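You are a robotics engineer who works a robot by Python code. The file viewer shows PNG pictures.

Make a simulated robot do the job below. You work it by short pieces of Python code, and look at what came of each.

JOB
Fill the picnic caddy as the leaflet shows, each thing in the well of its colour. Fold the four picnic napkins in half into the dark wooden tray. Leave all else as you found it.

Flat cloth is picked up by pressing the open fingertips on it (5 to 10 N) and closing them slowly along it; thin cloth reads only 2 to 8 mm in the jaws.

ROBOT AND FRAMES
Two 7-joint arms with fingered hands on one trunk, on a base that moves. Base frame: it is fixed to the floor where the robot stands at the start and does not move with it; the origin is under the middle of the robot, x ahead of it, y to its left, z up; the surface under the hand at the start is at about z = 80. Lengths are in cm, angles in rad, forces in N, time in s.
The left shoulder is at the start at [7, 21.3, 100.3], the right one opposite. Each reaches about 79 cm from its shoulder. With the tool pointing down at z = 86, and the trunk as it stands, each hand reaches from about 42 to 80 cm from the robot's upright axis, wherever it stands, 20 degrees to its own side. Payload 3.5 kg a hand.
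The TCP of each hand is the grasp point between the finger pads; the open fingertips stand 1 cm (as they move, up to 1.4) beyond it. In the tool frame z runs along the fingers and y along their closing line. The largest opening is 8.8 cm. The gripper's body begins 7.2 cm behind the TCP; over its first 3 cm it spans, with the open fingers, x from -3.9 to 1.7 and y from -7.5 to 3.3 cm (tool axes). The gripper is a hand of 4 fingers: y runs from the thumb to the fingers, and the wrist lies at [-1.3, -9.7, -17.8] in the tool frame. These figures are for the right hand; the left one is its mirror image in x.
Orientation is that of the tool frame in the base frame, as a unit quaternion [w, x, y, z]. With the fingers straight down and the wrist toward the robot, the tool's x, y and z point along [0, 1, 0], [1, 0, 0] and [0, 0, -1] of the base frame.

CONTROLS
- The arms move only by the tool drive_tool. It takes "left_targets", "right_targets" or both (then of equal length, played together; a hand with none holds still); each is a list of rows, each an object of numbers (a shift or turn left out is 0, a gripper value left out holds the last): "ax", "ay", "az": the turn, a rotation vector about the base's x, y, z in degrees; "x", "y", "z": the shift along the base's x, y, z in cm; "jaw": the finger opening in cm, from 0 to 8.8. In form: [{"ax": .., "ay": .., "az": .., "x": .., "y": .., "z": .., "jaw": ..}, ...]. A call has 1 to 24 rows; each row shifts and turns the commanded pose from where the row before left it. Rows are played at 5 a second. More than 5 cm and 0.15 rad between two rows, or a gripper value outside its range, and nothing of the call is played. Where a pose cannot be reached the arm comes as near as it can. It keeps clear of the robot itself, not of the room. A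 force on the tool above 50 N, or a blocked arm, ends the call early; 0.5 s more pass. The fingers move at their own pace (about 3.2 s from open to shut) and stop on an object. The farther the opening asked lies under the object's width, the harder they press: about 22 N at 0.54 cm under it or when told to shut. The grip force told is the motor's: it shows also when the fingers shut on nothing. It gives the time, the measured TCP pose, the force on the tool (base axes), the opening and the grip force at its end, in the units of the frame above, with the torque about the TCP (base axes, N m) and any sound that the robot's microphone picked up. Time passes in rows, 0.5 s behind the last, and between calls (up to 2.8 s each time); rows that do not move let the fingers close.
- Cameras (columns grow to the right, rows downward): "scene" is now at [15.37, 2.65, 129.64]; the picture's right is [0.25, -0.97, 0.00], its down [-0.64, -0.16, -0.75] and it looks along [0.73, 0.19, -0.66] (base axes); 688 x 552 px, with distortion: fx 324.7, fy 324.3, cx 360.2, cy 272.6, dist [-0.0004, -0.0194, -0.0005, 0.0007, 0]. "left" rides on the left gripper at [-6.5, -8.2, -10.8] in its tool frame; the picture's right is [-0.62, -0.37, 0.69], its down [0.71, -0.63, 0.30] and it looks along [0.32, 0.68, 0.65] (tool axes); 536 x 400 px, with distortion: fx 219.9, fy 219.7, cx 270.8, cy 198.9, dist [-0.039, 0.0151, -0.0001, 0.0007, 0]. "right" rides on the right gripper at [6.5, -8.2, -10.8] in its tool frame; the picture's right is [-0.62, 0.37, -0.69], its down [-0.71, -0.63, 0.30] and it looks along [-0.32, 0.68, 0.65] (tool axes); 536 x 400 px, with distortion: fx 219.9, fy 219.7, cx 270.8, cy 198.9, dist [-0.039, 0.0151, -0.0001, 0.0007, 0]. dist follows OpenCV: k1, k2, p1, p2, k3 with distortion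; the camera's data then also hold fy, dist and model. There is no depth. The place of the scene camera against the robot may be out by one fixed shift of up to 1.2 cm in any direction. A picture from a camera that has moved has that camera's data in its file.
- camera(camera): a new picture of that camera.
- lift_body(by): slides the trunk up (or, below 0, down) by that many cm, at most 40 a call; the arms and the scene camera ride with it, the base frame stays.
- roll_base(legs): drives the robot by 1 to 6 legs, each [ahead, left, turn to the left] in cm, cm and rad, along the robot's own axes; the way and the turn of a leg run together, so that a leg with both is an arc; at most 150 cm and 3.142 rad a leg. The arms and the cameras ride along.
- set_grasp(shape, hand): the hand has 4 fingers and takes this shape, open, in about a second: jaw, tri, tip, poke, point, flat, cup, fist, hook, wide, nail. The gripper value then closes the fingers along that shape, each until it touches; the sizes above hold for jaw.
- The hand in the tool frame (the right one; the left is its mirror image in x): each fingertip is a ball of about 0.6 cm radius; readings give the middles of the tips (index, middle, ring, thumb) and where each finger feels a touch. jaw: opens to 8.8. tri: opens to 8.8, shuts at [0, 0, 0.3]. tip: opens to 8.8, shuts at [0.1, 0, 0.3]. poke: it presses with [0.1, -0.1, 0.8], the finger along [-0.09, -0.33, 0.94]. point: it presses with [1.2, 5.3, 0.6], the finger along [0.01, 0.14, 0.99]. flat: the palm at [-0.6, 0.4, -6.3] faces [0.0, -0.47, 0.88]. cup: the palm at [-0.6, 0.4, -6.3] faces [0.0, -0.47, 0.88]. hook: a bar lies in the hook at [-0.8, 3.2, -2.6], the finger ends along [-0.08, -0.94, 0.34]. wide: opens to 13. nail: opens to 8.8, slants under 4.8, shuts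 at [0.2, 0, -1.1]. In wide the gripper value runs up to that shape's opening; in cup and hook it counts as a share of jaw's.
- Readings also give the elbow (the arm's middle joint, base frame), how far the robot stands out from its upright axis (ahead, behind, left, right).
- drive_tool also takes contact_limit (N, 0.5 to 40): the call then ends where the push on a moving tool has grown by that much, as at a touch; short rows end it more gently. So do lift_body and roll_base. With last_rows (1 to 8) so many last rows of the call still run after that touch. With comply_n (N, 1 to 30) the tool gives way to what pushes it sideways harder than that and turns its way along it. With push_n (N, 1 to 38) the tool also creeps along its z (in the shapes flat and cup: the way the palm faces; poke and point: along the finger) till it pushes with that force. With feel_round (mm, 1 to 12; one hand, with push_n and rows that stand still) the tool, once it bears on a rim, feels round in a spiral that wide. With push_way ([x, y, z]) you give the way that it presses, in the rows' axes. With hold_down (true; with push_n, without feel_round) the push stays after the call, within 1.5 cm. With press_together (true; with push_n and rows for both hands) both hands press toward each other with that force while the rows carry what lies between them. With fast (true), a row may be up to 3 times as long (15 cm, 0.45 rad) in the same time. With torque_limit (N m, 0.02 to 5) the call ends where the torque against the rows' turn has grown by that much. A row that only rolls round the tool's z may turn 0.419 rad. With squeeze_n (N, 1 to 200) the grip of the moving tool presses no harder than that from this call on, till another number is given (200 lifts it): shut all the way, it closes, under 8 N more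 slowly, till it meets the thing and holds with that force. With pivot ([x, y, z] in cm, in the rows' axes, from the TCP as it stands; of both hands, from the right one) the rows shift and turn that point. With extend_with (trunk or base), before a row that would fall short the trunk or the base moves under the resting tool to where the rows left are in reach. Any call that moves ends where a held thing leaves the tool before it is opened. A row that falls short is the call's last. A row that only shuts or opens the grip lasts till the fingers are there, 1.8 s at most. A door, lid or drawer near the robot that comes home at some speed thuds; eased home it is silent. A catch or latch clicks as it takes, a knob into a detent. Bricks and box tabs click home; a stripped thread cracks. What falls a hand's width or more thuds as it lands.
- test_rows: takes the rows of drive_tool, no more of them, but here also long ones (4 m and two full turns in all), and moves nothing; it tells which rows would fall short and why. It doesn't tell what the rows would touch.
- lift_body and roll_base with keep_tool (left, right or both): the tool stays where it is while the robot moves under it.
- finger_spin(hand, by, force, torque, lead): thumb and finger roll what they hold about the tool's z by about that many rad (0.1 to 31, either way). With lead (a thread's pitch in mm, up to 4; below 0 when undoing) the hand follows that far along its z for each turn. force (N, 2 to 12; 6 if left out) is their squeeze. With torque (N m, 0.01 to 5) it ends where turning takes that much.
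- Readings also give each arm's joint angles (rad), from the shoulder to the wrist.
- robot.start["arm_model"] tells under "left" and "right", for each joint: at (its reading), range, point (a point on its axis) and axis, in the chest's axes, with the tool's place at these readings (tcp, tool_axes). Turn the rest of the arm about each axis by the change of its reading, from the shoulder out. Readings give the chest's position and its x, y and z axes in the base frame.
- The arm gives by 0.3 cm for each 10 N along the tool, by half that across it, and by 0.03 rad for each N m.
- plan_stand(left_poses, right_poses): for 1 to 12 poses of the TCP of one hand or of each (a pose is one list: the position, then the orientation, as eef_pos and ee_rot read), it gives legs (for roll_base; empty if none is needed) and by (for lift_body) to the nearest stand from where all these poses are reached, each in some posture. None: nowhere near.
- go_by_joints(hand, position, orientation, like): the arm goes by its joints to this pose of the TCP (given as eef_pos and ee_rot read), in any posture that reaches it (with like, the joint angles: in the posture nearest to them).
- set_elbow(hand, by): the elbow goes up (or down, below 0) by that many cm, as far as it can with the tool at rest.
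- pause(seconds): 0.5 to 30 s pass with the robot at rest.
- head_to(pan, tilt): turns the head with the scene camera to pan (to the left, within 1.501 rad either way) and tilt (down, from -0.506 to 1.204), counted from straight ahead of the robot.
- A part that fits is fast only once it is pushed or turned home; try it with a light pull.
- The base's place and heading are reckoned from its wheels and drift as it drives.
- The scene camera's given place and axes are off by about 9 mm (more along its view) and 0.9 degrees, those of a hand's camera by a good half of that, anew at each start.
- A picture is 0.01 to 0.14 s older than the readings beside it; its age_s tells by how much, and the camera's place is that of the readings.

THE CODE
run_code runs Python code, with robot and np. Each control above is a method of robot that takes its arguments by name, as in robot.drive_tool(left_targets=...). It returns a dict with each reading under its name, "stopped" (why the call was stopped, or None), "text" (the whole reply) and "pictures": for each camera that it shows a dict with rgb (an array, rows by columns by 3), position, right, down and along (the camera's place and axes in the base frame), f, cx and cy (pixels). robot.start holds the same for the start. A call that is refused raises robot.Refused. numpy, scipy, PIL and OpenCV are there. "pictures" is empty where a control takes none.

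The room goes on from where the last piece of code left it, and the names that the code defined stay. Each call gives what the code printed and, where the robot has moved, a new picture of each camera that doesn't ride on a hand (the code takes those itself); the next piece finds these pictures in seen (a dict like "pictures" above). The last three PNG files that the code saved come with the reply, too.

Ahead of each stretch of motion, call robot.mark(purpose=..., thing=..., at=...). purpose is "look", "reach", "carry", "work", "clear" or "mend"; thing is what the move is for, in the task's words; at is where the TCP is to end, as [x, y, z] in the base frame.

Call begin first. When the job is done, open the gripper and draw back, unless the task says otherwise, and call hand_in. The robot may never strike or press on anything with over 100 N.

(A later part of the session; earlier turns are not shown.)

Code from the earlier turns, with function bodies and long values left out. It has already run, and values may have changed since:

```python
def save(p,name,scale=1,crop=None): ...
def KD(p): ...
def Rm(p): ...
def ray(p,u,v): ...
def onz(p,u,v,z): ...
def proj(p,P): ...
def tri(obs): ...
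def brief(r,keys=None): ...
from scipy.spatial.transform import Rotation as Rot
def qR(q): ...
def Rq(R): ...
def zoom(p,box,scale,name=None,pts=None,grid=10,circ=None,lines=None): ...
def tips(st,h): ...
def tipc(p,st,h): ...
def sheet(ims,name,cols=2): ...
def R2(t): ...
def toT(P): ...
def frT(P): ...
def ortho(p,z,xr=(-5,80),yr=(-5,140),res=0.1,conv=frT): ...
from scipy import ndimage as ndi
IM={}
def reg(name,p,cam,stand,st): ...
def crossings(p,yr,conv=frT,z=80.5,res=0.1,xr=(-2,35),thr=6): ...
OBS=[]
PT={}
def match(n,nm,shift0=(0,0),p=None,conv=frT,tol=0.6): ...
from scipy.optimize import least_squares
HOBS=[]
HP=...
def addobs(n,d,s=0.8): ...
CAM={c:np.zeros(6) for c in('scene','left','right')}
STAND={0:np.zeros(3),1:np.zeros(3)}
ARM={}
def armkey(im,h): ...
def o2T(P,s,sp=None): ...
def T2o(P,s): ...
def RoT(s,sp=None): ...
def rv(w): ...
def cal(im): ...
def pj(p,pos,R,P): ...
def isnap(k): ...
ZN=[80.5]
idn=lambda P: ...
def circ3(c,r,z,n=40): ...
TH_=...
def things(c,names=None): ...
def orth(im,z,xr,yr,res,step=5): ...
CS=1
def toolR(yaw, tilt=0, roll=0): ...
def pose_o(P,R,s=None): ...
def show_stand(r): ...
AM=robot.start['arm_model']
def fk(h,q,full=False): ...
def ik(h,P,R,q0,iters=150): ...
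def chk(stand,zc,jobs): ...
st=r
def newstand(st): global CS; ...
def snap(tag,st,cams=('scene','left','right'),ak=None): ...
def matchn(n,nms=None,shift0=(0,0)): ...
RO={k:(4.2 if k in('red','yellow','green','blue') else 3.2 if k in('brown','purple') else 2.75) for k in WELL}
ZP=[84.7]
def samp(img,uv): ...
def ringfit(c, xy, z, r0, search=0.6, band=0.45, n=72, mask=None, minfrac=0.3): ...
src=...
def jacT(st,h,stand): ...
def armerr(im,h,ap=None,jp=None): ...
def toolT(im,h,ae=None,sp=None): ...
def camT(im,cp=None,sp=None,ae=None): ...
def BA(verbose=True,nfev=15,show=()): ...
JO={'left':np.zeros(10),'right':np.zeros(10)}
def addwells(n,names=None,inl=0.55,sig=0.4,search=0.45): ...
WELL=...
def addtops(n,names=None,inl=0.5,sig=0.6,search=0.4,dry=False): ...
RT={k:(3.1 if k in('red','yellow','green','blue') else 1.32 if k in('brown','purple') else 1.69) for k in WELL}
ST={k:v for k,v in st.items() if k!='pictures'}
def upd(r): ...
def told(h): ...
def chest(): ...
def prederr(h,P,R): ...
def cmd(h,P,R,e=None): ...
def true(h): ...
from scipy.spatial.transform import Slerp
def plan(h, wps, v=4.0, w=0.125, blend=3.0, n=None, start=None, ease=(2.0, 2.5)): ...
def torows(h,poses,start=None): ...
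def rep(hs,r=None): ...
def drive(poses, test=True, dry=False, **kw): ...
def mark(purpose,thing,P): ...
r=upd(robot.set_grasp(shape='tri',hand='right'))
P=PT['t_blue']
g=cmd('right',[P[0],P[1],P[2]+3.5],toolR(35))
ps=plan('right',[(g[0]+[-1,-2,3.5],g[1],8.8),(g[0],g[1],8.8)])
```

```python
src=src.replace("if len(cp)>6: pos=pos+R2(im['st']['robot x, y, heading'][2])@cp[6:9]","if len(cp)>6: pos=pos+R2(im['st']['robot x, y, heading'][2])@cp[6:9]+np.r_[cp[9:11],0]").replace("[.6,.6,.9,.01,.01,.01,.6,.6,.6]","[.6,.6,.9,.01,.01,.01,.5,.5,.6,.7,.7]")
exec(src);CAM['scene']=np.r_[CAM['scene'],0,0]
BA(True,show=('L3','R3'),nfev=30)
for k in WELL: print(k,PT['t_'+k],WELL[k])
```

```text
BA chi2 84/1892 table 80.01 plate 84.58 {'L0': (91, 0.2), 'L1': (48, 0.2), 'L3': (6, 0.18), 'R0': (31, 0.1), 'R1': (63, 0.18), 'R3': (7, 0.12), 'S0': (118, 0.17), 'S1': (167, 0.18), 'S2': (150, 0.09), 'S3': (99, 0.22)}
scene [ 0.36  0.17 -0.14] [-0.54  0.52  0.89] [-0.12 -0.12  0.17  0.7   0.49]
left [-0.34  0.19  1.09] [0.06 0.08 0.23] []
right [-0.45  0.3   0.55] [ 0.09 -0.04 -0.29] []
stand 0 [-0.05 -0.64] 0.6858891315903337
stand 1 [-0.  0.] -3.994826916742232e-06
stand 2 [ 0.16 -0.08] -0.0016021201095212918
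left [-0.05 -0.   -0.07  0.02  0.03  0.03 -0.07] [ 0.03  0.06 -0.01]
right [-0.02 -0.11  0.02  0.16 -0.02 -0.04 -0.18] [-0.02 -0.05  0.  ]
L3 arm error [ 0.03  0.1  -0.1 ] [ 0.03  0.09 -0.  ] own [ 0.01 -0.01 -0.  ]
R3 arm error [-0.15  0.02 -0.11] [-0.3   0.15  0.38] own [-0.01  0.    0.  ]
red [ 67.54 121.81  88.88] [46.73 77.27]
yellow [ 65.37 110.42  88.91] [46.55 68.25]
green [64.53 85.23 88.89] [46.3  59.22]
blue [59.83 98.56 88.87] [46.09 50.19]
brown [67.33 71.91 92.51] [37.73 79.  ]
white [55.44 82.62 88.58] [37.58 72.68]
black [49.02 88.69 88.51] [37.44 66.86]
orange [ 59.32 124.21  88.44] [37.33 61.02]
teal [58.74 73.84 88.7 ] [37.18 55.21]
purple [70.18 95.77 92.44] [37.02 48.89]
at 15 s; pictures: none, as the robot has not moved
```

```python
def drive(poses,test=True,dry=False,**kw):
    n=max(len(p) for p in poses.values());rows={}
    for h,p in poses.items():
        rr=torows(h,p);rows[h+'_targets']=rr+[{'x':0.} for _ in range(n-len(rr))]
    if test:
        t=robot.test_rows(**{k:v[:24] for k,v in rows.items()})['text']
        if dry: print('TEST:',t); return None
        if 'every row is in reach' not in t: print('TEST:',t); raise RuntimeError('not in reach')
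    for i in range(0,n,24):
        r=upd(robot.drive_tool(**{k:v[i:i+24] for k,v in rows.items()},**kw))
        if r['stopped']: break
    extra=[l for l in r['text'].split('\n') if any(s in l.lower() for s in('sound','touch','short','heard','left the'))]
    if extra: print(extra)
    rep(poses.keys());return r
P=PT['t_blue'];g=cmd('right',[P[0],P[1],P[2]+3.0],toolR(35))
mark('reach','blue cup',P-[0,0,2.2])
r=drive({'right':plan('right',[(g[0]+[-0.5,-1,4.5],g[1],8.8),(g[0],g[1],8.8)])})
print(r['text'])
snap('4',ST,('scene','right'))
addtops('R4',search=0.6);addwells('R4');BA(False,show=('R4',));rep(['right']);print(PT['t_blue'])
zoom(cal('R4'),(0,0,536,400),2.2,'a.png',lines=things(cal('R4')),grid=50,circ=tipc(dict(cal('R4')),{'right_eef_pos':true('right')[0],'right_fingertips':ST['right_fingertips'],'right_ee_rot':Rq(true('right')[1])},'right'))
```

```text
right t 18.1 true [59.68 98.42 92.02] yaw 35.1 z [ 0.  0. -1.] F [ 0.28 -0.03  0.1 ] w 8.64 g 0.1 stop None
time: 18.1
left_eef_pos: [145.22, 63.65, 110.57]
left_ee_rot: [-0.001, 0.898, 0.44, 0.001]
left_contact_force: [-0.3, -0.1, 0.3]
left_ft_torque: [0.02, -0.01, 0.01]
left_grip_width: 8.75
left_gripper_force: 0.0
left_shape: jaw
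left_fingertips: [[-0.57, 4.84, 0.29], [0.87, 5.02, 0.3], [2.26, 4.92, -0.06], [0.04, -5.02, 0.11]]
left_joint angles: [2.714, 0.82, 0.951, 1.775, 1.271, -0.271, -0.677]
left_elbow: [128.01, 94.0, 127.48]
right_eef_pos: [145.36, 45.47, 92.15]
right_ee_rot: [0.001, 0.731, 0.683, 0.002]
right_contact_force: [0.2, -0.2, 0.1]
right_ft_torque: [0.02, 0.02, 0.03]
right_grip_width: 8.64
right_gripper_force: 0.1
right_shape: tri
right_fingertips: [[0.77, 4.94, 0.15], [-0.69, 4.98, 0.29], [-2.07, -0.58, -4.49], [0.0, -4.99, 0.07]]
right_joint angles: [2.042, -0.3, 0.782, 0.937, 0.499, -0.38, -0.532]
right_elbow: [107.7, 43.98, 119.11]
right joints allow a turn about the tool's z of: [0.175, -0.698]
trunk travel left (down, up): [-64.7, 19.3]
robot x, y, heading: [88.69, 72.39, -0.664]
stands out: [67.0, 26.0, 49.0, 28.0]
chest position: [89.12, 72.34, 108.33]
chest axes: [[0.7866, -0.6175, -0.0033], [0.6175, 0.7866, -0.0016], [0.0035, -0.0008, 1.0]]
head pan, tilt: [0.002, 1.119]
R4 [('red', [-0.32, 0.29], np.float64(3.18), np.float64(0.62)), ('yellow', [-0.24, 0.23], np.float64(3.2), np.float64(0.62)), ('green', [-0.25, 0.02], np.float64(3.02), np.float64(0.54))]
R4 []
BA chi2 89/1904 table 80.09 plate 84.66 {'R4': (3, 0.28)}
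R4 arm error [ 0.02 -0.1  -0.09] [-0.18  0.04  0.19] own [ 0.09 -0.   -0.02]
right t 18.1 true [59.79 98.28 92.08] yaw 35.0 z [ 0.  0. -1.] F [ 0.28 -0.03  0.1 ] w 8.64 g 0.1 stop None
[59.76 98.48 88.95]
at 18 s; pictures: scene, a.png
```

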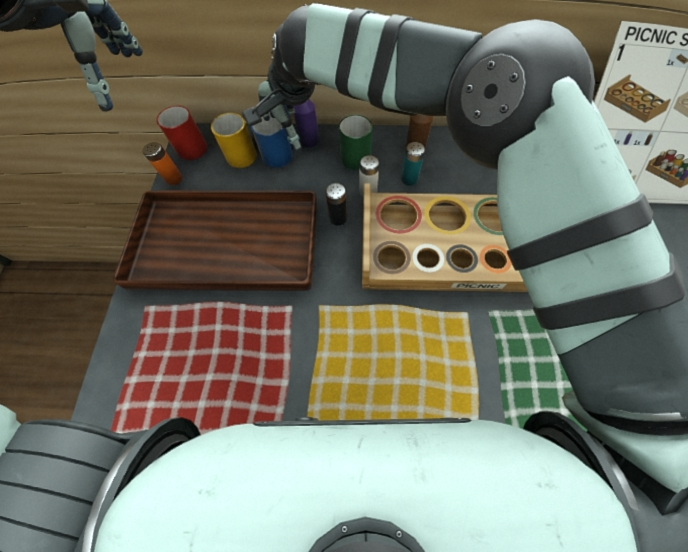

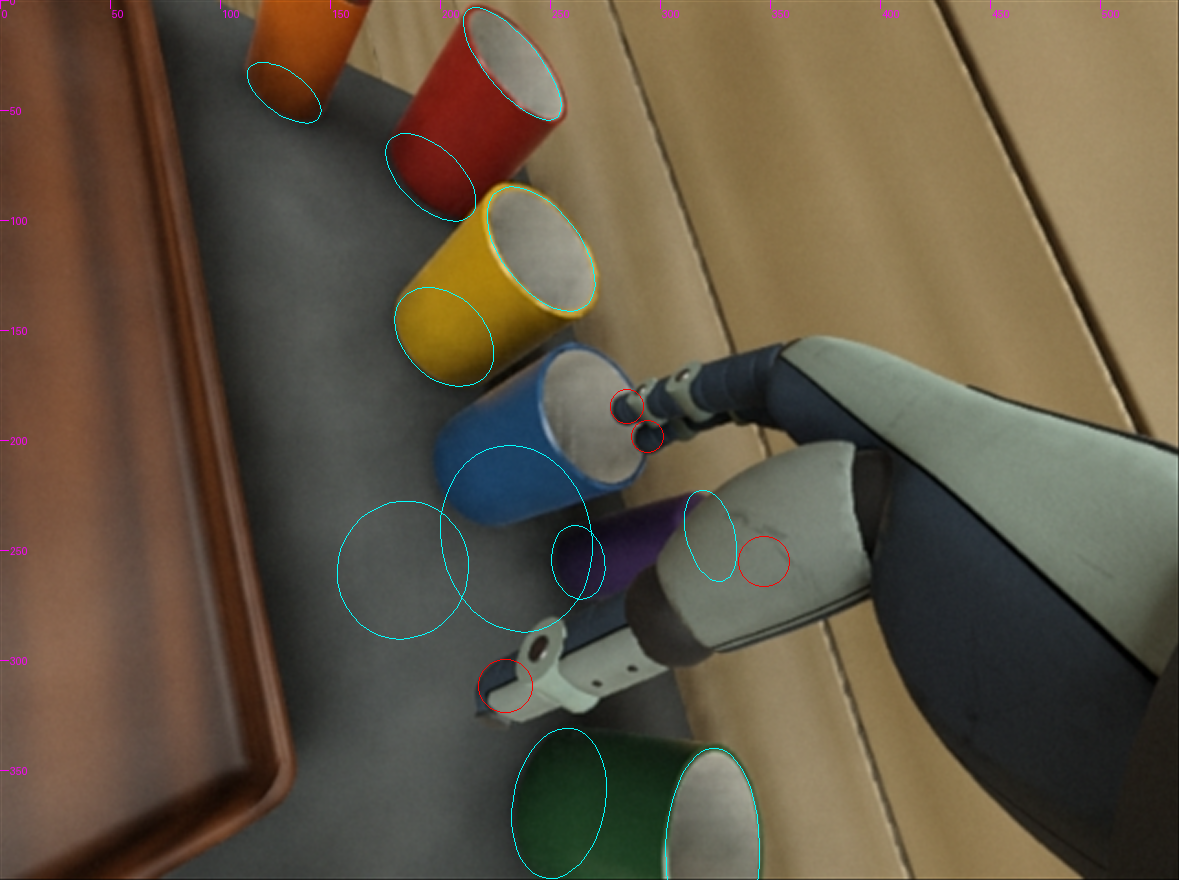

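```python
s0=(o2T(st['right_eef_pos'],CS),RoT(CS)@qR(st['right_ee_rot']))
print(np.array([p[0] for p in plan('right',[(g[0]+[-0.5,-1,4.5],g[1],8.8),(g[0],g[1],8.8)],start=s0)]))
c=cal('R4');print(onz(c,592/2.2,416/2.2,88.95))
Pn=onz(c,592/2.2,416/2.2,88.95)
f=ringfit(c,Pn,88.95,3.05,0.6);print(f)
OBS[:]=[o for o in OBS if o[1]!='t_blue']
PT['t_blue']=np.r_[f[0],88.95]
zoom(cal('S4'),(130,75,450,235),4.5,'b.png',lines=things(cal('S4')))
zoom(cal('R4'),(150,50,380,330),4,'a.png',lines=things(cal('R4')),grid=50)
for k in WELL: print(k,np.linalg.norm(PT['t_'+k][:2]-PT['t_blue'][:2]).round(1),end=' ')
```

```text
[[ 54.77  77.05 100.63]
 [ 55.38  79.7  100.09]
 [ 56.13  82.92  99.44]
 [ 56.88  86.15  98.79]
 [ 57.63  89.38  98.14]
 [ 58.38  92.6   97.48]
 [ 59.12  95.73  96.73]
 [ 59.67  97.7   94.86]
 [ 59.93  98.32  92.84]
 [ 60.02  98.51  91.99]]
[ 64.87 102.33  88.95]
(array([ 65.28, 102.4 ]), np.float64(3.0392470996240046), np.float64(0.6805555555555556))
red 19.3 yellow 8.0 green 17.3 blue 0.0 brown 30.6 white 22.2 black 21.4 orange 22.5 teal 29.4 purple 8.3
at 18 s; pictures: b.png, a.png
```

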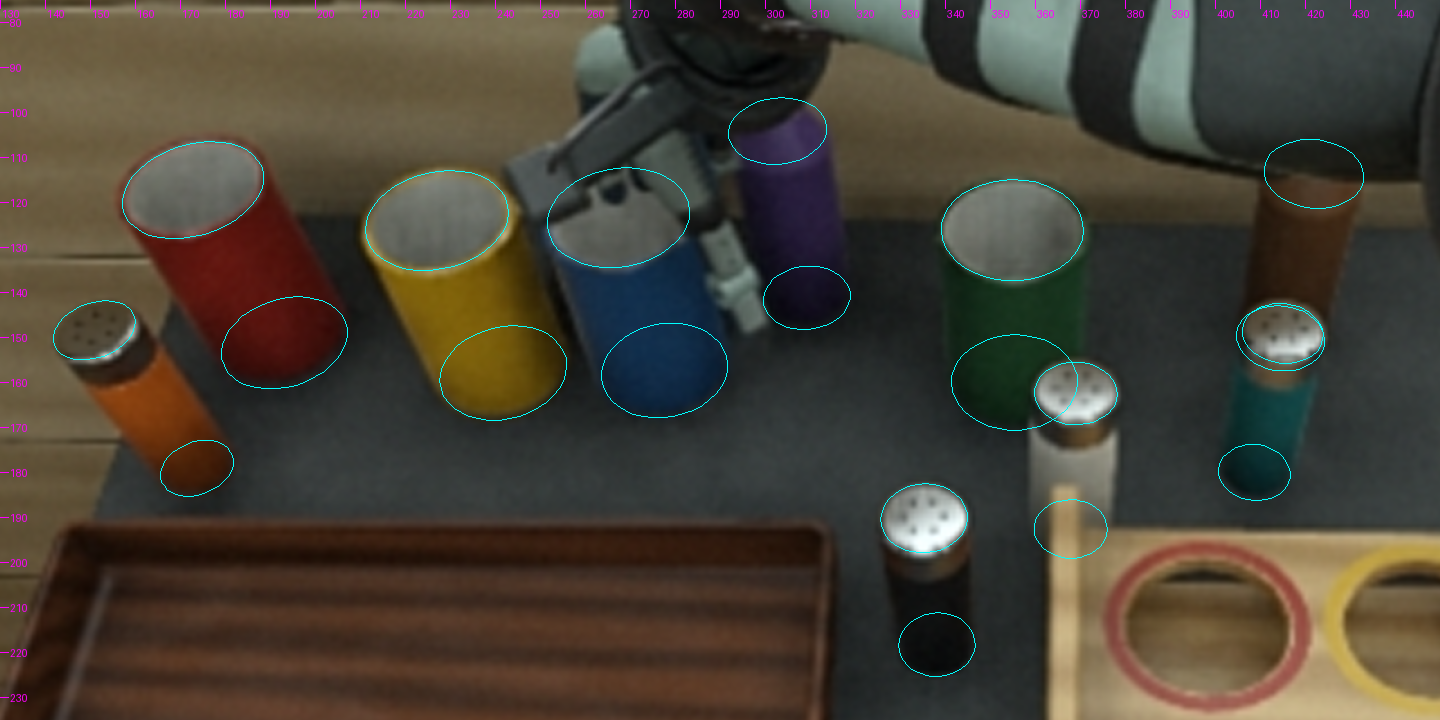

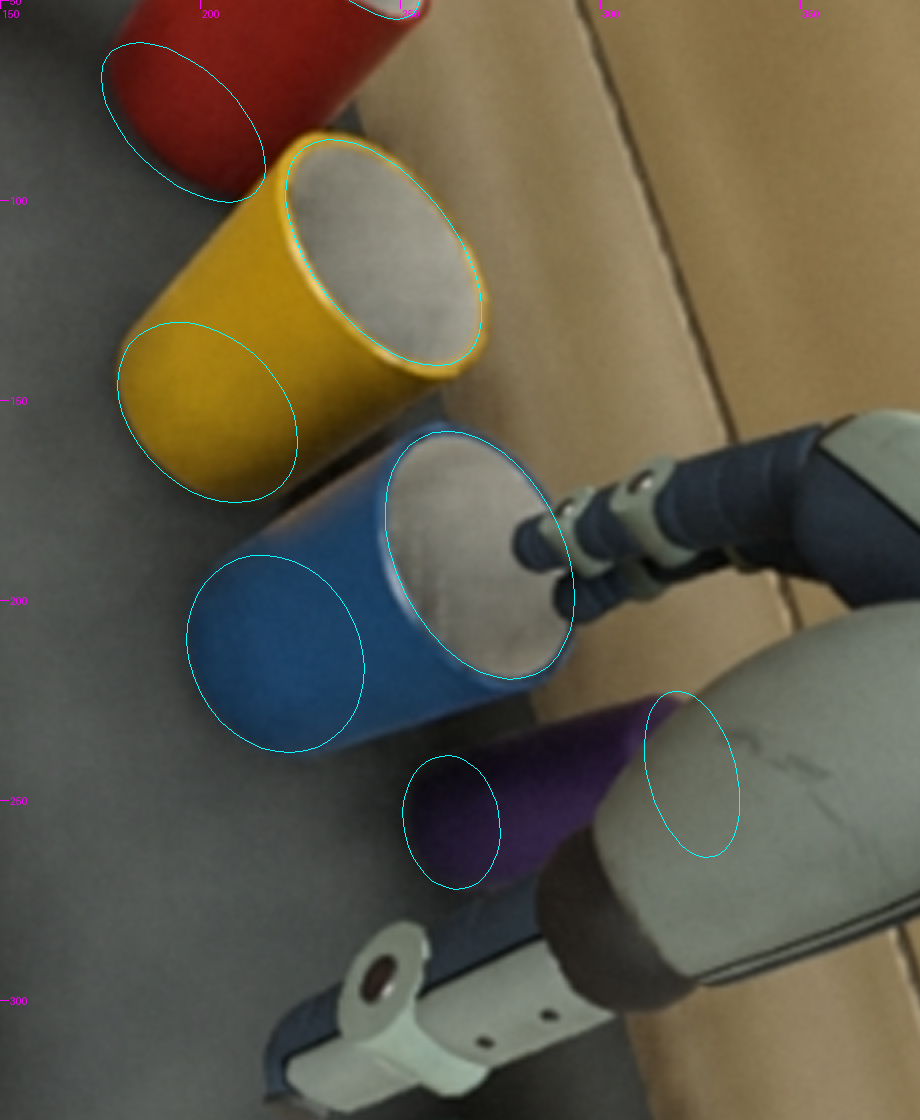

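```python
def best(h,stand,zc,xy,yaws,zs=(87,99),q0=None):
    out=None
    for yaw in yaws:
        m=9
        for z in zs:
            A=R2(np.radians(stand[2])).T
            P=A@(np.array([xy[0]-stand[0],xy[1]-stand[1],z-zc]))-[0.3,0,0]
            q,ep,er,mg,pts=ik(h,P,A@toolR(yaw),AM[h]['at'],60)
            m=min(m,mg if ep<0.1 and er<0.5 else -ep-er/10,q[3]-0.3)
        if out is None or m>out[1]+0.03: out=(yaw,round(float(m),2))
    return out
print(o2T([88.69,72.39,0],CS))
for stand in[(-2,91,0),(-1,92,0),(-1,94,0),(-2,88,8),(-2,86,12)]:
    print(stand)
    for h,k,y1,y2 in[('right','blue',(20,28,35),(0,-10,10)),('right','green',(20,10),(0,-10)),('left','yellow',(0,-10,10),(-30,-40,-50,-60)),('left','red',(10,0),(-30,-40,-50))]:
        print('  ',h,k,best(h,stand,108.3,PT['t_'+k],y1),best(h,stand,108.3,WELL[k],y2))
```

```text
[-1.21 83.98  0.  ]
(-2, 91, 0)
   right blue (35, -4.4) (0, 0.19)
   right green (20, 0.49) (0, 0.27)
   left yellow (-10, 0.65) (-60, 0.1)
   left red (10, 0.55) (-50, 0.38)
(-1, 92, 0)
   right blue (35, -0.2) (0, 0.21)
   right green (20, 0.54) (0, 0.25)
   left yellow (-10, 0.64) (-60, 0.08)
   left red (0, 0.64) (-50, 0.35)
(-1, 94, 0)
   right blue (28, 0.07) (0, 0.21)
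   right green (20, 0.59) (0, 0.23)
   left yellow (-10, 0.64) (-60, -1.52)
   left red (0, 0.63) (-50, 0.28)
(-2, 88, 8)
   right blue (28, 0.07) (10, -1.53)
   right green (20, 0.63) (0, 0.14)
   left yellow (0, 0.54) (-60, -0.26)
   left red (10, 0.16) (-50, 0.3)
(-2, 86, 12)
   right blue (35, 0.16) (10, -5.34)
   right green (20, 0.68) (-10, 0.04)
   left yellow (0, 0.37) (-60, -1.52)
   left red (10, -0.04) (-50, 0.27)
at 18 s; pictures: none, as the robot has not moved
```

```python
def tst(h,wps,shift=(0,0,0),short=True):
    ps=[(np.array(P,float)-shift,R,None) for P,R in wps]
    t=robot.test_rows(**{h+'_targets':torows(h,ps)})['text']
    return t.split('\n')[0][:260] if short else t
B=PT['t_blue'];Y=PT['t_yellow'];Rd=PT['t_red']
for dy in(6,8,10):
    sh=(0,dy,0)
    for roll in (0,8):
        Rb=toolR(28,0,-roll)
        print(dy,roll,Rb[:,2],tst('right',[(np.r_[B[:2],92],Rb),(np.r_[B[:2],86.8],Rb),(np.r_[B[:2],94],Rb),([58,96,99],Rb),(np.r_[WELL['blue'],99],toolR(0,0,-roll)),(np.r_[WELL['blue'],87.5],toolR(0,0,-roll))],sh))
    for yaw in(-40,-55):
        print(dy,'yellow',yaw,tst('left',[(np.r_[Y[:2],99],toolR(-5)),(np.r_[Y[:2],86.8],toolR(-5)),(np.r_[Y[:2],99],toolR(-5)),(np.r_[WELL['yellow'],99],toolR(yaw)),(np.r_[WELL['yellow'],87.5],toolR(yaw))],sh))
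for yaw in(-30,-45): print(0,'yellow',yaw,tst('left',[(np.r_[Y[:2],99],toolR(-5)),(np.r_[Y[:2],86.8],toolR(-5)),(np.r_[Y[:2],99],toolR(-5)),(np.r_[WELL['yellow'],99],toolR(yaw)),(np.r_[WELL['yellow'],87.5],toolR(yaw))]))
```

```text
6 0 [ 0.  0. -1.] right hand would fall short: row 1, 2, 3 (row 1: joint 2 at its end (1 is at the shoulder); short by 1.0 cm and 0.017 rad; another posture of the arm reaches the last pose; with extend_with the robot looks for a place from which the rows are in reach)
6 8 [ 0.12  0.07 -0.99] every row is in reach
6 yellow -40 left hand would fall short: row 4, 5 (row 4: the arm would meet the other arm; short by 43.8 cm and 0.593 rad; the last pose is in reach with the trunk moved by 5.0 cm; with extend_with the robot looks for a place from which the rows are in reach)
6 yellow -55 left hand would fall short: row 4, 5 (row 4: the arm would meet the other arm; short by 43.7 cm and 0.82 rad; the last pose is in reach with the trunk moved by 5.0 cm; with extend_with the robot looks for a place from which the rows are in reach)
8 0 [ 0.  0. -1.] every row is in reach
8 8 [ 0.12  0.07 -0.99] every row is in reach
8 yellow -40 left hand would fall short: row 2, 3, 4, 5 (row 2: the arm would meet the other arm; short by 11.9 cm and 0.0 rad; the last pose is in reach with the trunk moved by 5.0 cm; with extend_with the robot looks for a place from which the rows are in reach)
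8 yellow -55 left hand would fall short: row 2, 3, 4, 5 (row 2: the arm would meet the other arm; short by 11.9 cm and 0.0 rad; the last pose is in reach with the trunk moved by 5.0 cm; with extend_with the robot looks for a place from which the rows are in reach)
10 0 [ 0.  0. -1.] every row is in reach
10 8 [ 0.12  0.07 -0.99] every row is in reach
10 yellow -40 left hand would fall short: row 1, 2, 3, 4, 5 (row 1: the arm would meet the other arm; short by 3.1 cm and 0.017 rad; no clear posture reaches the last pose from here; it does with the base 0.0 cm ahead and -10.0 to the left and the trunk moved by 15.0; it do
10 yellow -55 left hand would fall short: row 1, 2, 3, 4, 5 (row 1: the arm would meet the other arm; short by 3.1 cm and 0.017 rad; the last pose is in reach with the trunk moved by 5.0 cm; with extend_with the robot looks for a place from which the rows are in reach)
0 yellow -30 left hand would fall short: row 4, 5 (row 4: the arm would meet the other arm; short by 36.3 cm and 0.349 rad; the last pose is in reach with the trunk moved by 5.0 cm; with extend_with the robot looks for a place from which the rows are in reach)
0 yellow -45 left hand would fall short: row 4, 5 (row 4: the arm would meet the other arm; short by 34.9 cm and 0.524 rad; the last pose is in reach with the trunk moved by 5.0 cm; with extend_with the robot looks for a place from which the rows are in reach)
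at 18 s; pictures: scene
```

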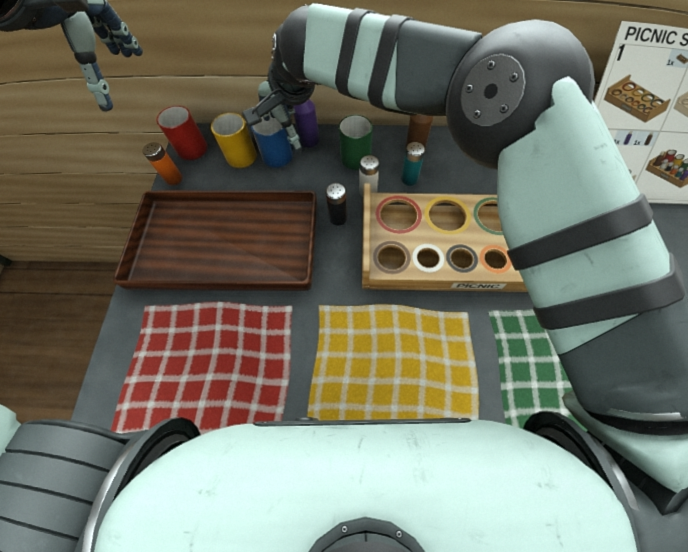

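```python
def tst2(h,wps,other,shift=(0,0,0)):
    o='left' if h=='right' else 'right'
    ps=[(told(h)[0],told(h)[1],None)]+[(np.array(P,float)-shift,R,None) for P,R in wps]
    po=[(np.array(other[0],float),other[1],None)]*len(ps)
    t=robot.test_rows(**{h+'_targets':torows(h,ps),o+'_targets':torows(o,po)})['text']
    return t.split('\n')[0][:230]
for dy in(0,7,8):
  for yaw in(-35,-50):
    print(dy,'yellow',yaw,tst2('left',[(np.r_[Y[:2],99],toolR(-5)),(np.r_[Y[:2],86.8],toolR(-5)),(np.r_[Y[:2],99],toolR(-5)),(np.r_[WELL['yellow'],99],toolR(yaw)),(np.r_[WELL['yellow'],87.5],toolR(yaw))],([45,40,102],toolR(0)),(0,dy,0)))
```

```text
0 yellow -35 every row is in reach
0 yellow -50 every row is in reach
7 yellow -35 left hand would fall short: row 5 (row 5: the arm would meet the robot's body; short by 3.5 cm and 0.035 rad; the last pose is in reach with the trunk moved by 5.0 cm; with extend_with the robot looks for a place from which the ro
7 yellow -50 every row is in reach
8 yellow -35 left hand would fall short: row 5, 6 (row 5: the arm would meet the robot's body; short by 4.6 cm and 0.052 rad; the last pose is in reach with the trunk moved by 5.0 cm; with extend_with the robot looks for a place from which the
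8 yellow -50 left hand would fall short: row 5 (row 5: the arm would meet the robot's body; short by 1.7 cm and 0.035 rad; the last pose is in reach with the trunk moved by 5.0 cm; with extend_with the robot looks for a place from which the ro
at 18 s; pictures: scene
```

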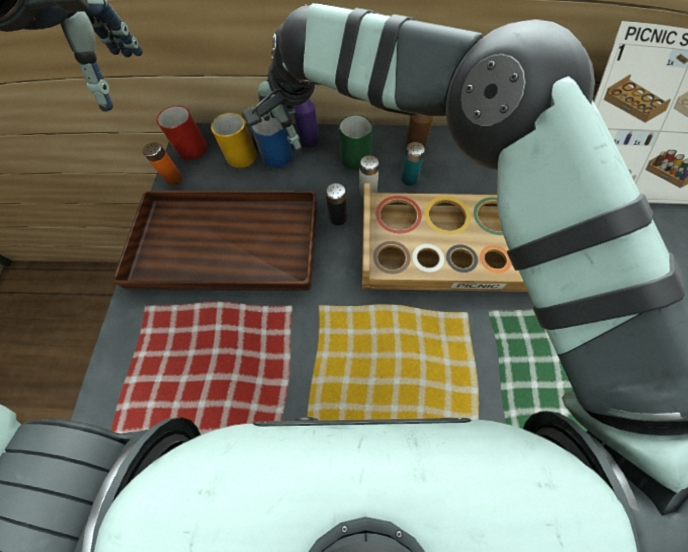

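```python
mark('mend','blue cup',B-[0,0,2.2])
r=upd(robot.roll_base(legs=[[0,6.5,0]]));newstand(r);print(o2T(r['robot x, y, heading'][:2]+[0],CS))
snap('5',ST,('scene','right'))
matchn('S5',['yellow','red']);addwells('S5');addtops('S5',['red','yellow','green','orange','white','black','teal']);addtops('R5',['red','yellow','blue','orange'],search=0.6);addtops('R4',['blue'])
BA(False,show=('R5',));print(STAND[CS],PT['t_blue'])
zoom(cal('R5'),(0,0,536,400),2,'a.png',lines=things(cal('R5')),grid=50)
```

```text
[-1.05 90.94  0.  ]
S5 yellow 31 35 [0.17 0.03]
S5 red 29 30 [0.06 0.22]
S5 [('red', [-0.02, -0.06], np.float64(0.97)), ('yellow', [-0.03, -0.08], np.float64(0.64)), ('brown', [0.0, -0.08], np.float64(0.94)), ('white', [0.01, -0.09], np.float64(0.96)), ('black', [0.02, -0.13], np.float64(0.74))]
S5 [('red', [-0.0, -0.1], np.float64(3.06), np.float64(0.76)), ('green', [-0.09, -0.07], np.float64(3.06), np.float64(0.72)), ('orange', [-0.06, -0.1], np.float64(1.79), np.float64(0.61)), ('white', [0.1, -0.08], np.float64(1.66), np.float64(0.85)), ('black', [0.01, -0.07], np.float64(1.64), np.float64(0.85)), ('teal', [0.0, -0.04], np.float64(1.68), np.float64(0.76))]
R5 [('red', [-0.03, -0.09], np.float64(3.04), np.float64(0.79)), ('yellow', [-0.17, -0.04], np.float64(3.13), np.float64(0.54)), ('orange', [-0.07, 0.04], np.float64(1.8), np.float64(0.86))]
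R4 [('blue', [0.0, -0.0], np.float64(3.04), np.float64(0.68))]
BA chi2 93/2064 table 80.12 plate 84.69 {'R5': (3, 0.33)}
R5 arm error [-0.02 -0.14 -0.04] [-0.2   0.02  0.2 ] own [ 0.02 -0.02  0.01]
[ 0.2   0.01 -0.  ] [ 65.28 102.4   88.95]
at 20 s; pictures: scene, a.png
```

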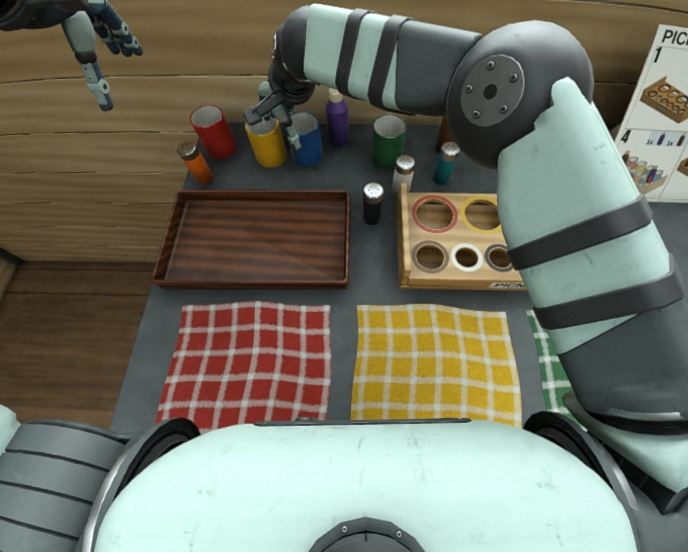

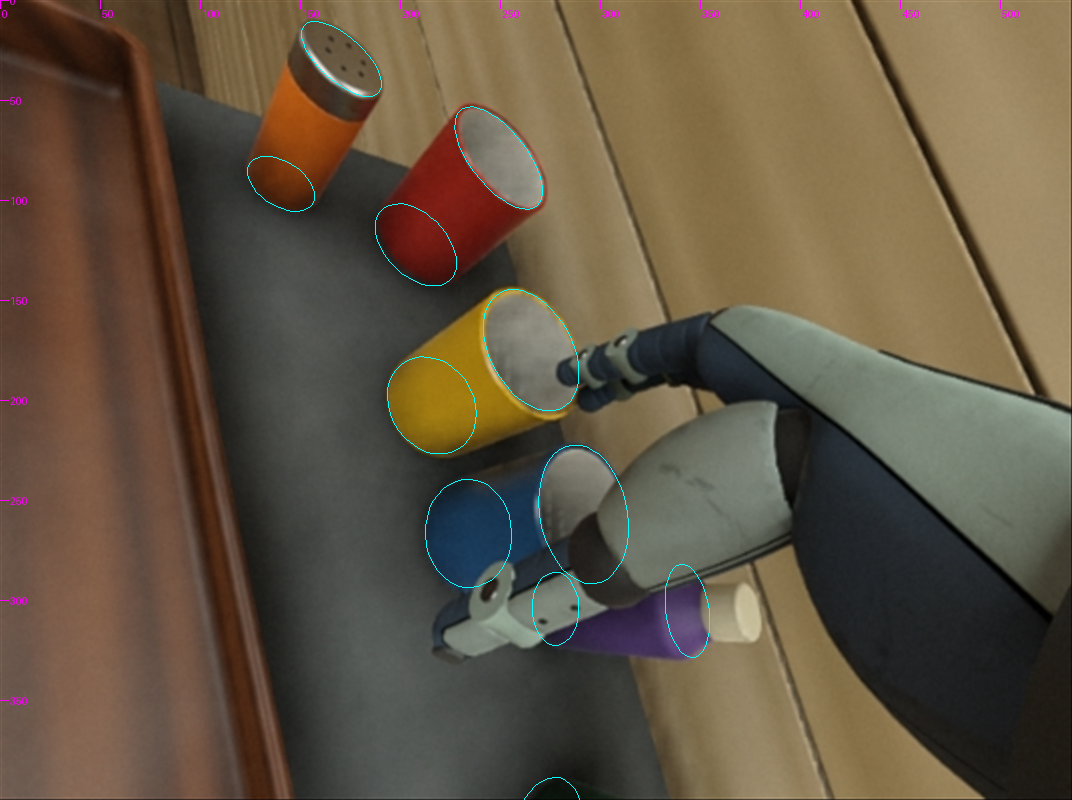

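```python
def toolpose(n,h): return toolT(IM[n],h)
def over(n,h,box=(120,100,400,380),scale=3.5,name='a.png',extra=(),names=None):
    c=cal(n);t,R=toolpose(n,h)
    return zoom(c,box,scale,name,lines=things(c,names)+[proj(c,e) for e in extra],grid=50,circ=tipc(c,{h+'_eef_pos':t,h+'_fingertips':IM[n]['st'][h+'_fingertips'],h+'_ee_rot':Rq(R)},h))
Rb=toolR(29,0,-6);B=PT['t_blue']
g=cmd('right',[B[0],B[1],91.3],Rb)
r=drive({'right':plan('right',[(g[0]+[0,0,0.8],g[1],8.8),(g[0],g[1],8.8)],v=3)})
print(ST['right_joint angles'])
snap('6',ST,('right',));addtops('R6',['red','yellow','blue','green'],search=0.5,inl=0.45);BA(False,show=('R6',));print(toolpose('R6','right')[0],PT['t_blue'])
over('R6','right')
```

```text
right t 21.2 true [ 65.28 102.49  91.24] yaw 29.0 z [ 0.09  0.04 -1.  ] F [ 0.3   0.11 -0.2 ] w 8.64 g 0.0 stop None
[1.932, -0.3, 0.705, 0.763, 0.456, -0.337, -0.531]
R6 [('red', [0.07, 0.16], np.float64(3.03), np.float64(0.65)), ('yellow', [-0.03, 0.06], np.float64(3.2), np.float64(0.68)), ('blue', [-0.08, 0.02], np.float64(3.05), np.float64(0.76))]
BA chi2 94/2078 table 80.14 plate 84.71 {'R6': (3, 0.24)}
R6 arm error [-0.01 -0.18 -0.07] [-0.24  0.04  0.18] own [ 0.02 -0.03 -0.01]
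[ 65.3  102.44  91.24] [ 65.15 102.37  89.02]
at 21 s; pictures: scene, a.png
```

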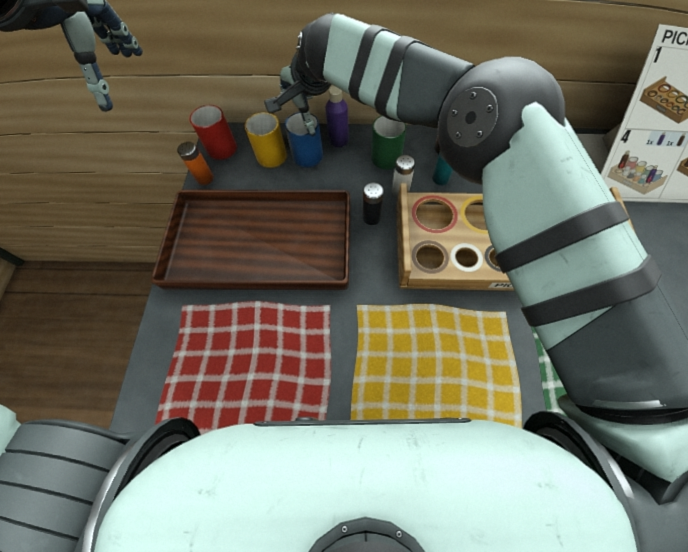

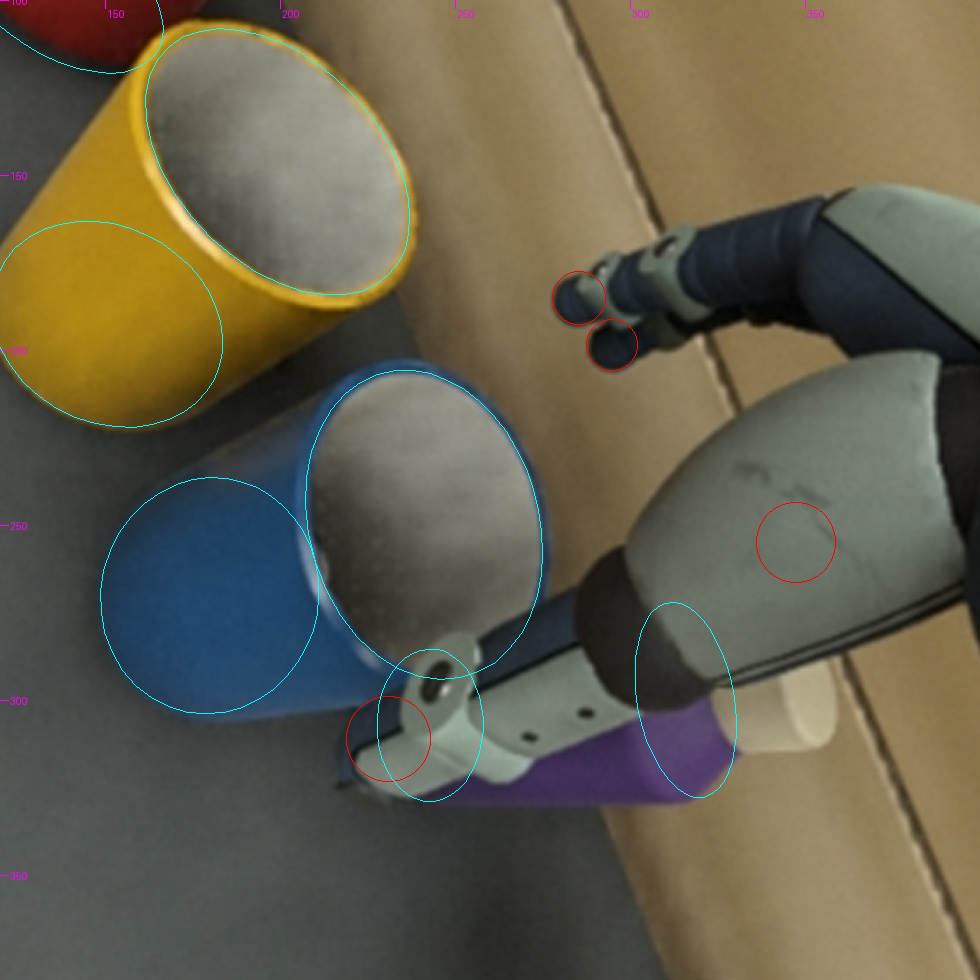

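```python
def err_now(n,h): return armerr(IM[n],h)
mark('reach','blue cup',[B[0],B[1],87.5])
B=PT['t_blue'];g=cmd('right',[B[0],B[1],87.45],Rb,err_now('R6','right'))
ps=plan('right',[(g[0],g[1],8.8)],v=2.5)
ps+=[(g[0],g[1],0.0)]
r=drive({'right':ps},squeeze_n=10)
print(r['text'])
snap('7',ST,('right',));over('R7','right')
```

```text
['right_touch: [[0.59, 3.02, 0.31], [-0.61, 3.08, 0.31], -, [-0.13, -3.37, 0.26]]']
right t 24.1 true [ 65.15 102.4   87.52] yaw 29.0 z [ 0.09  0.06 -0.99] F [ 0.08  0.06 -0.1 ] w 5.94 g 9.9 stop None
time: 24.1
left_eef_pos: [149.33, 68.83, 110.53]
left_ee_rot: [-0.001, 0.898, 0.44, 0.001]
left_contact_force: [-0.1, -0.2, 0.4]
left_ft_torque: [0.04, 0.01, 0.0]
left_grip_width: 8.75
left_gripper_force: 0.0
left_shape: jaw
left_fingertips: [[-0.57, 4.84, 0.29], [0.87, 5.02, 0.3], [2.26, 4.92, -0.06], [0.04, -5.02, 0.11]]
left_joint angles: [2.714, 0.82, 0.951, 1.775, 1.271, -0.271, -0.677]
left_elbow: [132.09, 99.18, 127.51]
right_eef_pos: [152.09, 45.33, 87.59]
right_ee_rot: [0.04, 0.764, 0.643, 0.039]
right_contact_force: [0.1, 0.0, -0.1]
right_ft_torque: [0.01, -0.02, 0.01]
right_grip_width: 5.94
right_gripper_force: 9.9
right_shape: tri
right_fingertips: [[0.73, 3.43, 0.33], [-0.68, 3.49, 0.29], [-2.1, -0.64, -4.99], [0.04, -3.7, 0.38]]
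right_touch: [[0.59, 3.02, 0.31], [-0.61, 3.08, 0.31], -, [-0.13, -3.37, 0.26]]
right_joint angles: [1.869, -0.284, 0.693, 0.801, 0.412, -0.246, -0.525]
right_elbow: [112.79, 47.7, 114.39]
right joints allow a turn about the tool's z of: [0.349, -0.524]
trunk travel left (down, up): [-64.7, 19.3]
robot x, y, heading: [93.16, 77.71, -0.665]
stands out: [72.0, 26.0, 49.0, 28.0]
chest position: [93.2, 77.55, 108.32]
chest axes: [[0.7866, -0.6175, -0.0035], [0.6175, 0.7866, -0.0016], [0.0038, -0.0009, 1.0]]
head pan, tilt: [0.002, 1.119]
at 24 s; pictures: scene, a.png
```

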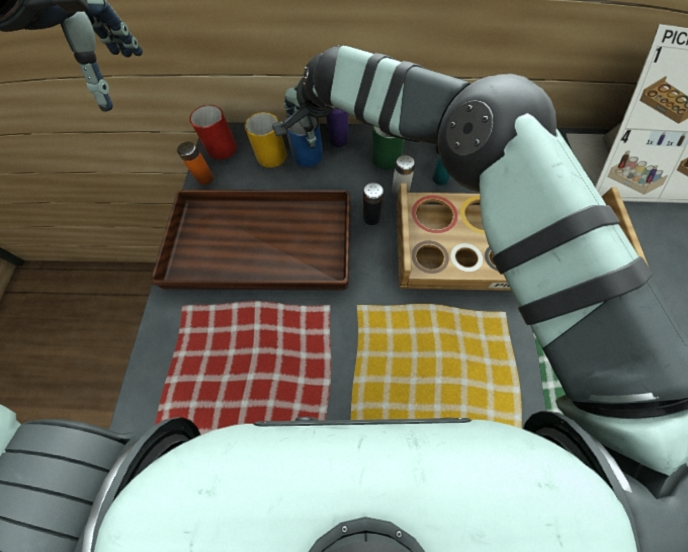

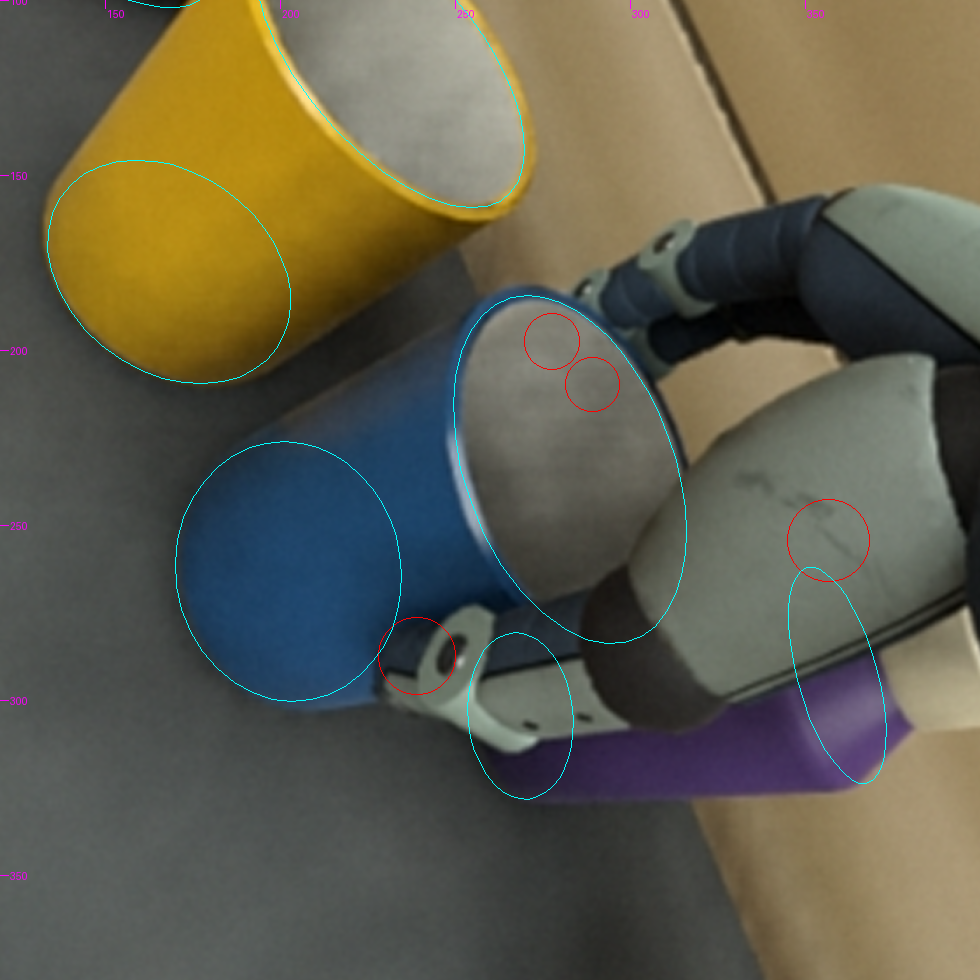

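```python
HELD={}
def hold(n,h,k):
    t,R=toolpose(n,h);P=PT['t_'+k]
    HELD[h]=dict(k=k,b=R.T@(np.array([P[0],P[1],ZT()])-t),ax=R.T@np.array([0,0,1.]),H=P[2]-ZT())
def ZT(): return ZN[0]-0.05
def toolfor(h,Pb,R): return np.array(Pb,float)-R@HELD[h]['b']
def ring3(c,ax,r,n=40):
    e1=np.cross(ax,[0,1,0]);e1/=np.linalg.norm(e1);e2=np.cross(ax,e1);t=np.linspace(0,2*np.pi,n)
    return c+r*(np.cos(t)[:,None]*e1+np.sin(t)[:,None]*e2)
def heldlines(n,h):
    t,R=toolpose(n,h);H=HELD[h];b=t+R@H['b'];ax=R@H['ax'];k=H['k'];rr=TH_[k][0]
    return [ring3(b,ax,rr),ring3(b+ax*H['H'],ax,RT[k])]
def welllines(names=None): return [circ3(WELL[k],RO[k],ZP[0]) for k in names or WELL]
addtops('R7',['yellow','blue'],inl=0.45);BA(False,show=('R7',))
hold('R7','right','blue');print(HELD)
Rp=R2(np.radians(-27))@Rb
W=np.r_[WELL['blue'],ZP[0]+1.2];g=cmd('right',toolfor('right',W,Rp),Rp)
p0=told('right')[0]
mark('carry','blue cup',g[0]-[0,0,5])
ps=plan('right',[(p0+[-0.3,0,3.5],None,None),([60,99,98],R2(np.radians(-2))@Rb,None),([50,75,99],R2(np.radians(-15))@Rb,None),(g[0]+[0,1,5],g[1],None),(g[0],g[1],None)],blend=2.5)
print(len(ps));r=drive({'right':ps})
snap('8',ST,('scene','right'));addwells('R8',inl=0.4);BA(False,show=('R8',))
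over('R8','right',extra=heldlines('R8','right')+welllines(),names=['x'],box=(20,60,400,400),scale=3)
```

```text
R7 [('yellow', [-0.12, 0.13], np.float64(3.18), np.float64(0.54)), ('blue', [0.09, -0.1], np.float64(3.11), np.float64(0.57))]
BA chi2 102/2088 table 80.19 plate 84.76 {'R7': (2, 0.71)}
R7 arm error [ 0.07 -0.18 -0.06] [-0.16  0.05  0.1 ] own [ 0.09 -0.02 -0.03]
{'right': {'k': 'blue', 'b': array([ 0.13, -1.21,  7.3 ]), 'ax': array([ 0.01,  0.11, -0.99]), 'H': np.float64(9.245142642931043)}}
20
['right_touch: [[0.55, 2.98, 0.36], [-0.78, 2.99, 0.25], -, [-0.09, -3.38, 0.26]]']
right t 29.2 true [46.39 50.04 93.46] yaw 2.2 z [ 0.11 -0.   -0.99] F [ 0.06 -0.08 -0.8 ] w 5.98 g 10.2 stop None
R8 [('yellow', [0.12, -0.1], np.float64(0.51)), ('green', [0.12, -0.11], np.float64(1.0)), ('blue', [0.11, -0.12], np.float64(0.64)), ('teal', [0.11, -0.11], np.float64(0.51)), ('purple', [0.11, -0.11], np.float64(0.49))]
BA chi2 103/2104 table 80.15 plate 84.71 {'R8': (5, 0.03)}
R8 arm error [-0.16  0.09 -0.1 ] [-0.05  0.06  0.31] own [-0.02  0.01  0.  ]
at 29 s; pictures: scene, a.png
```

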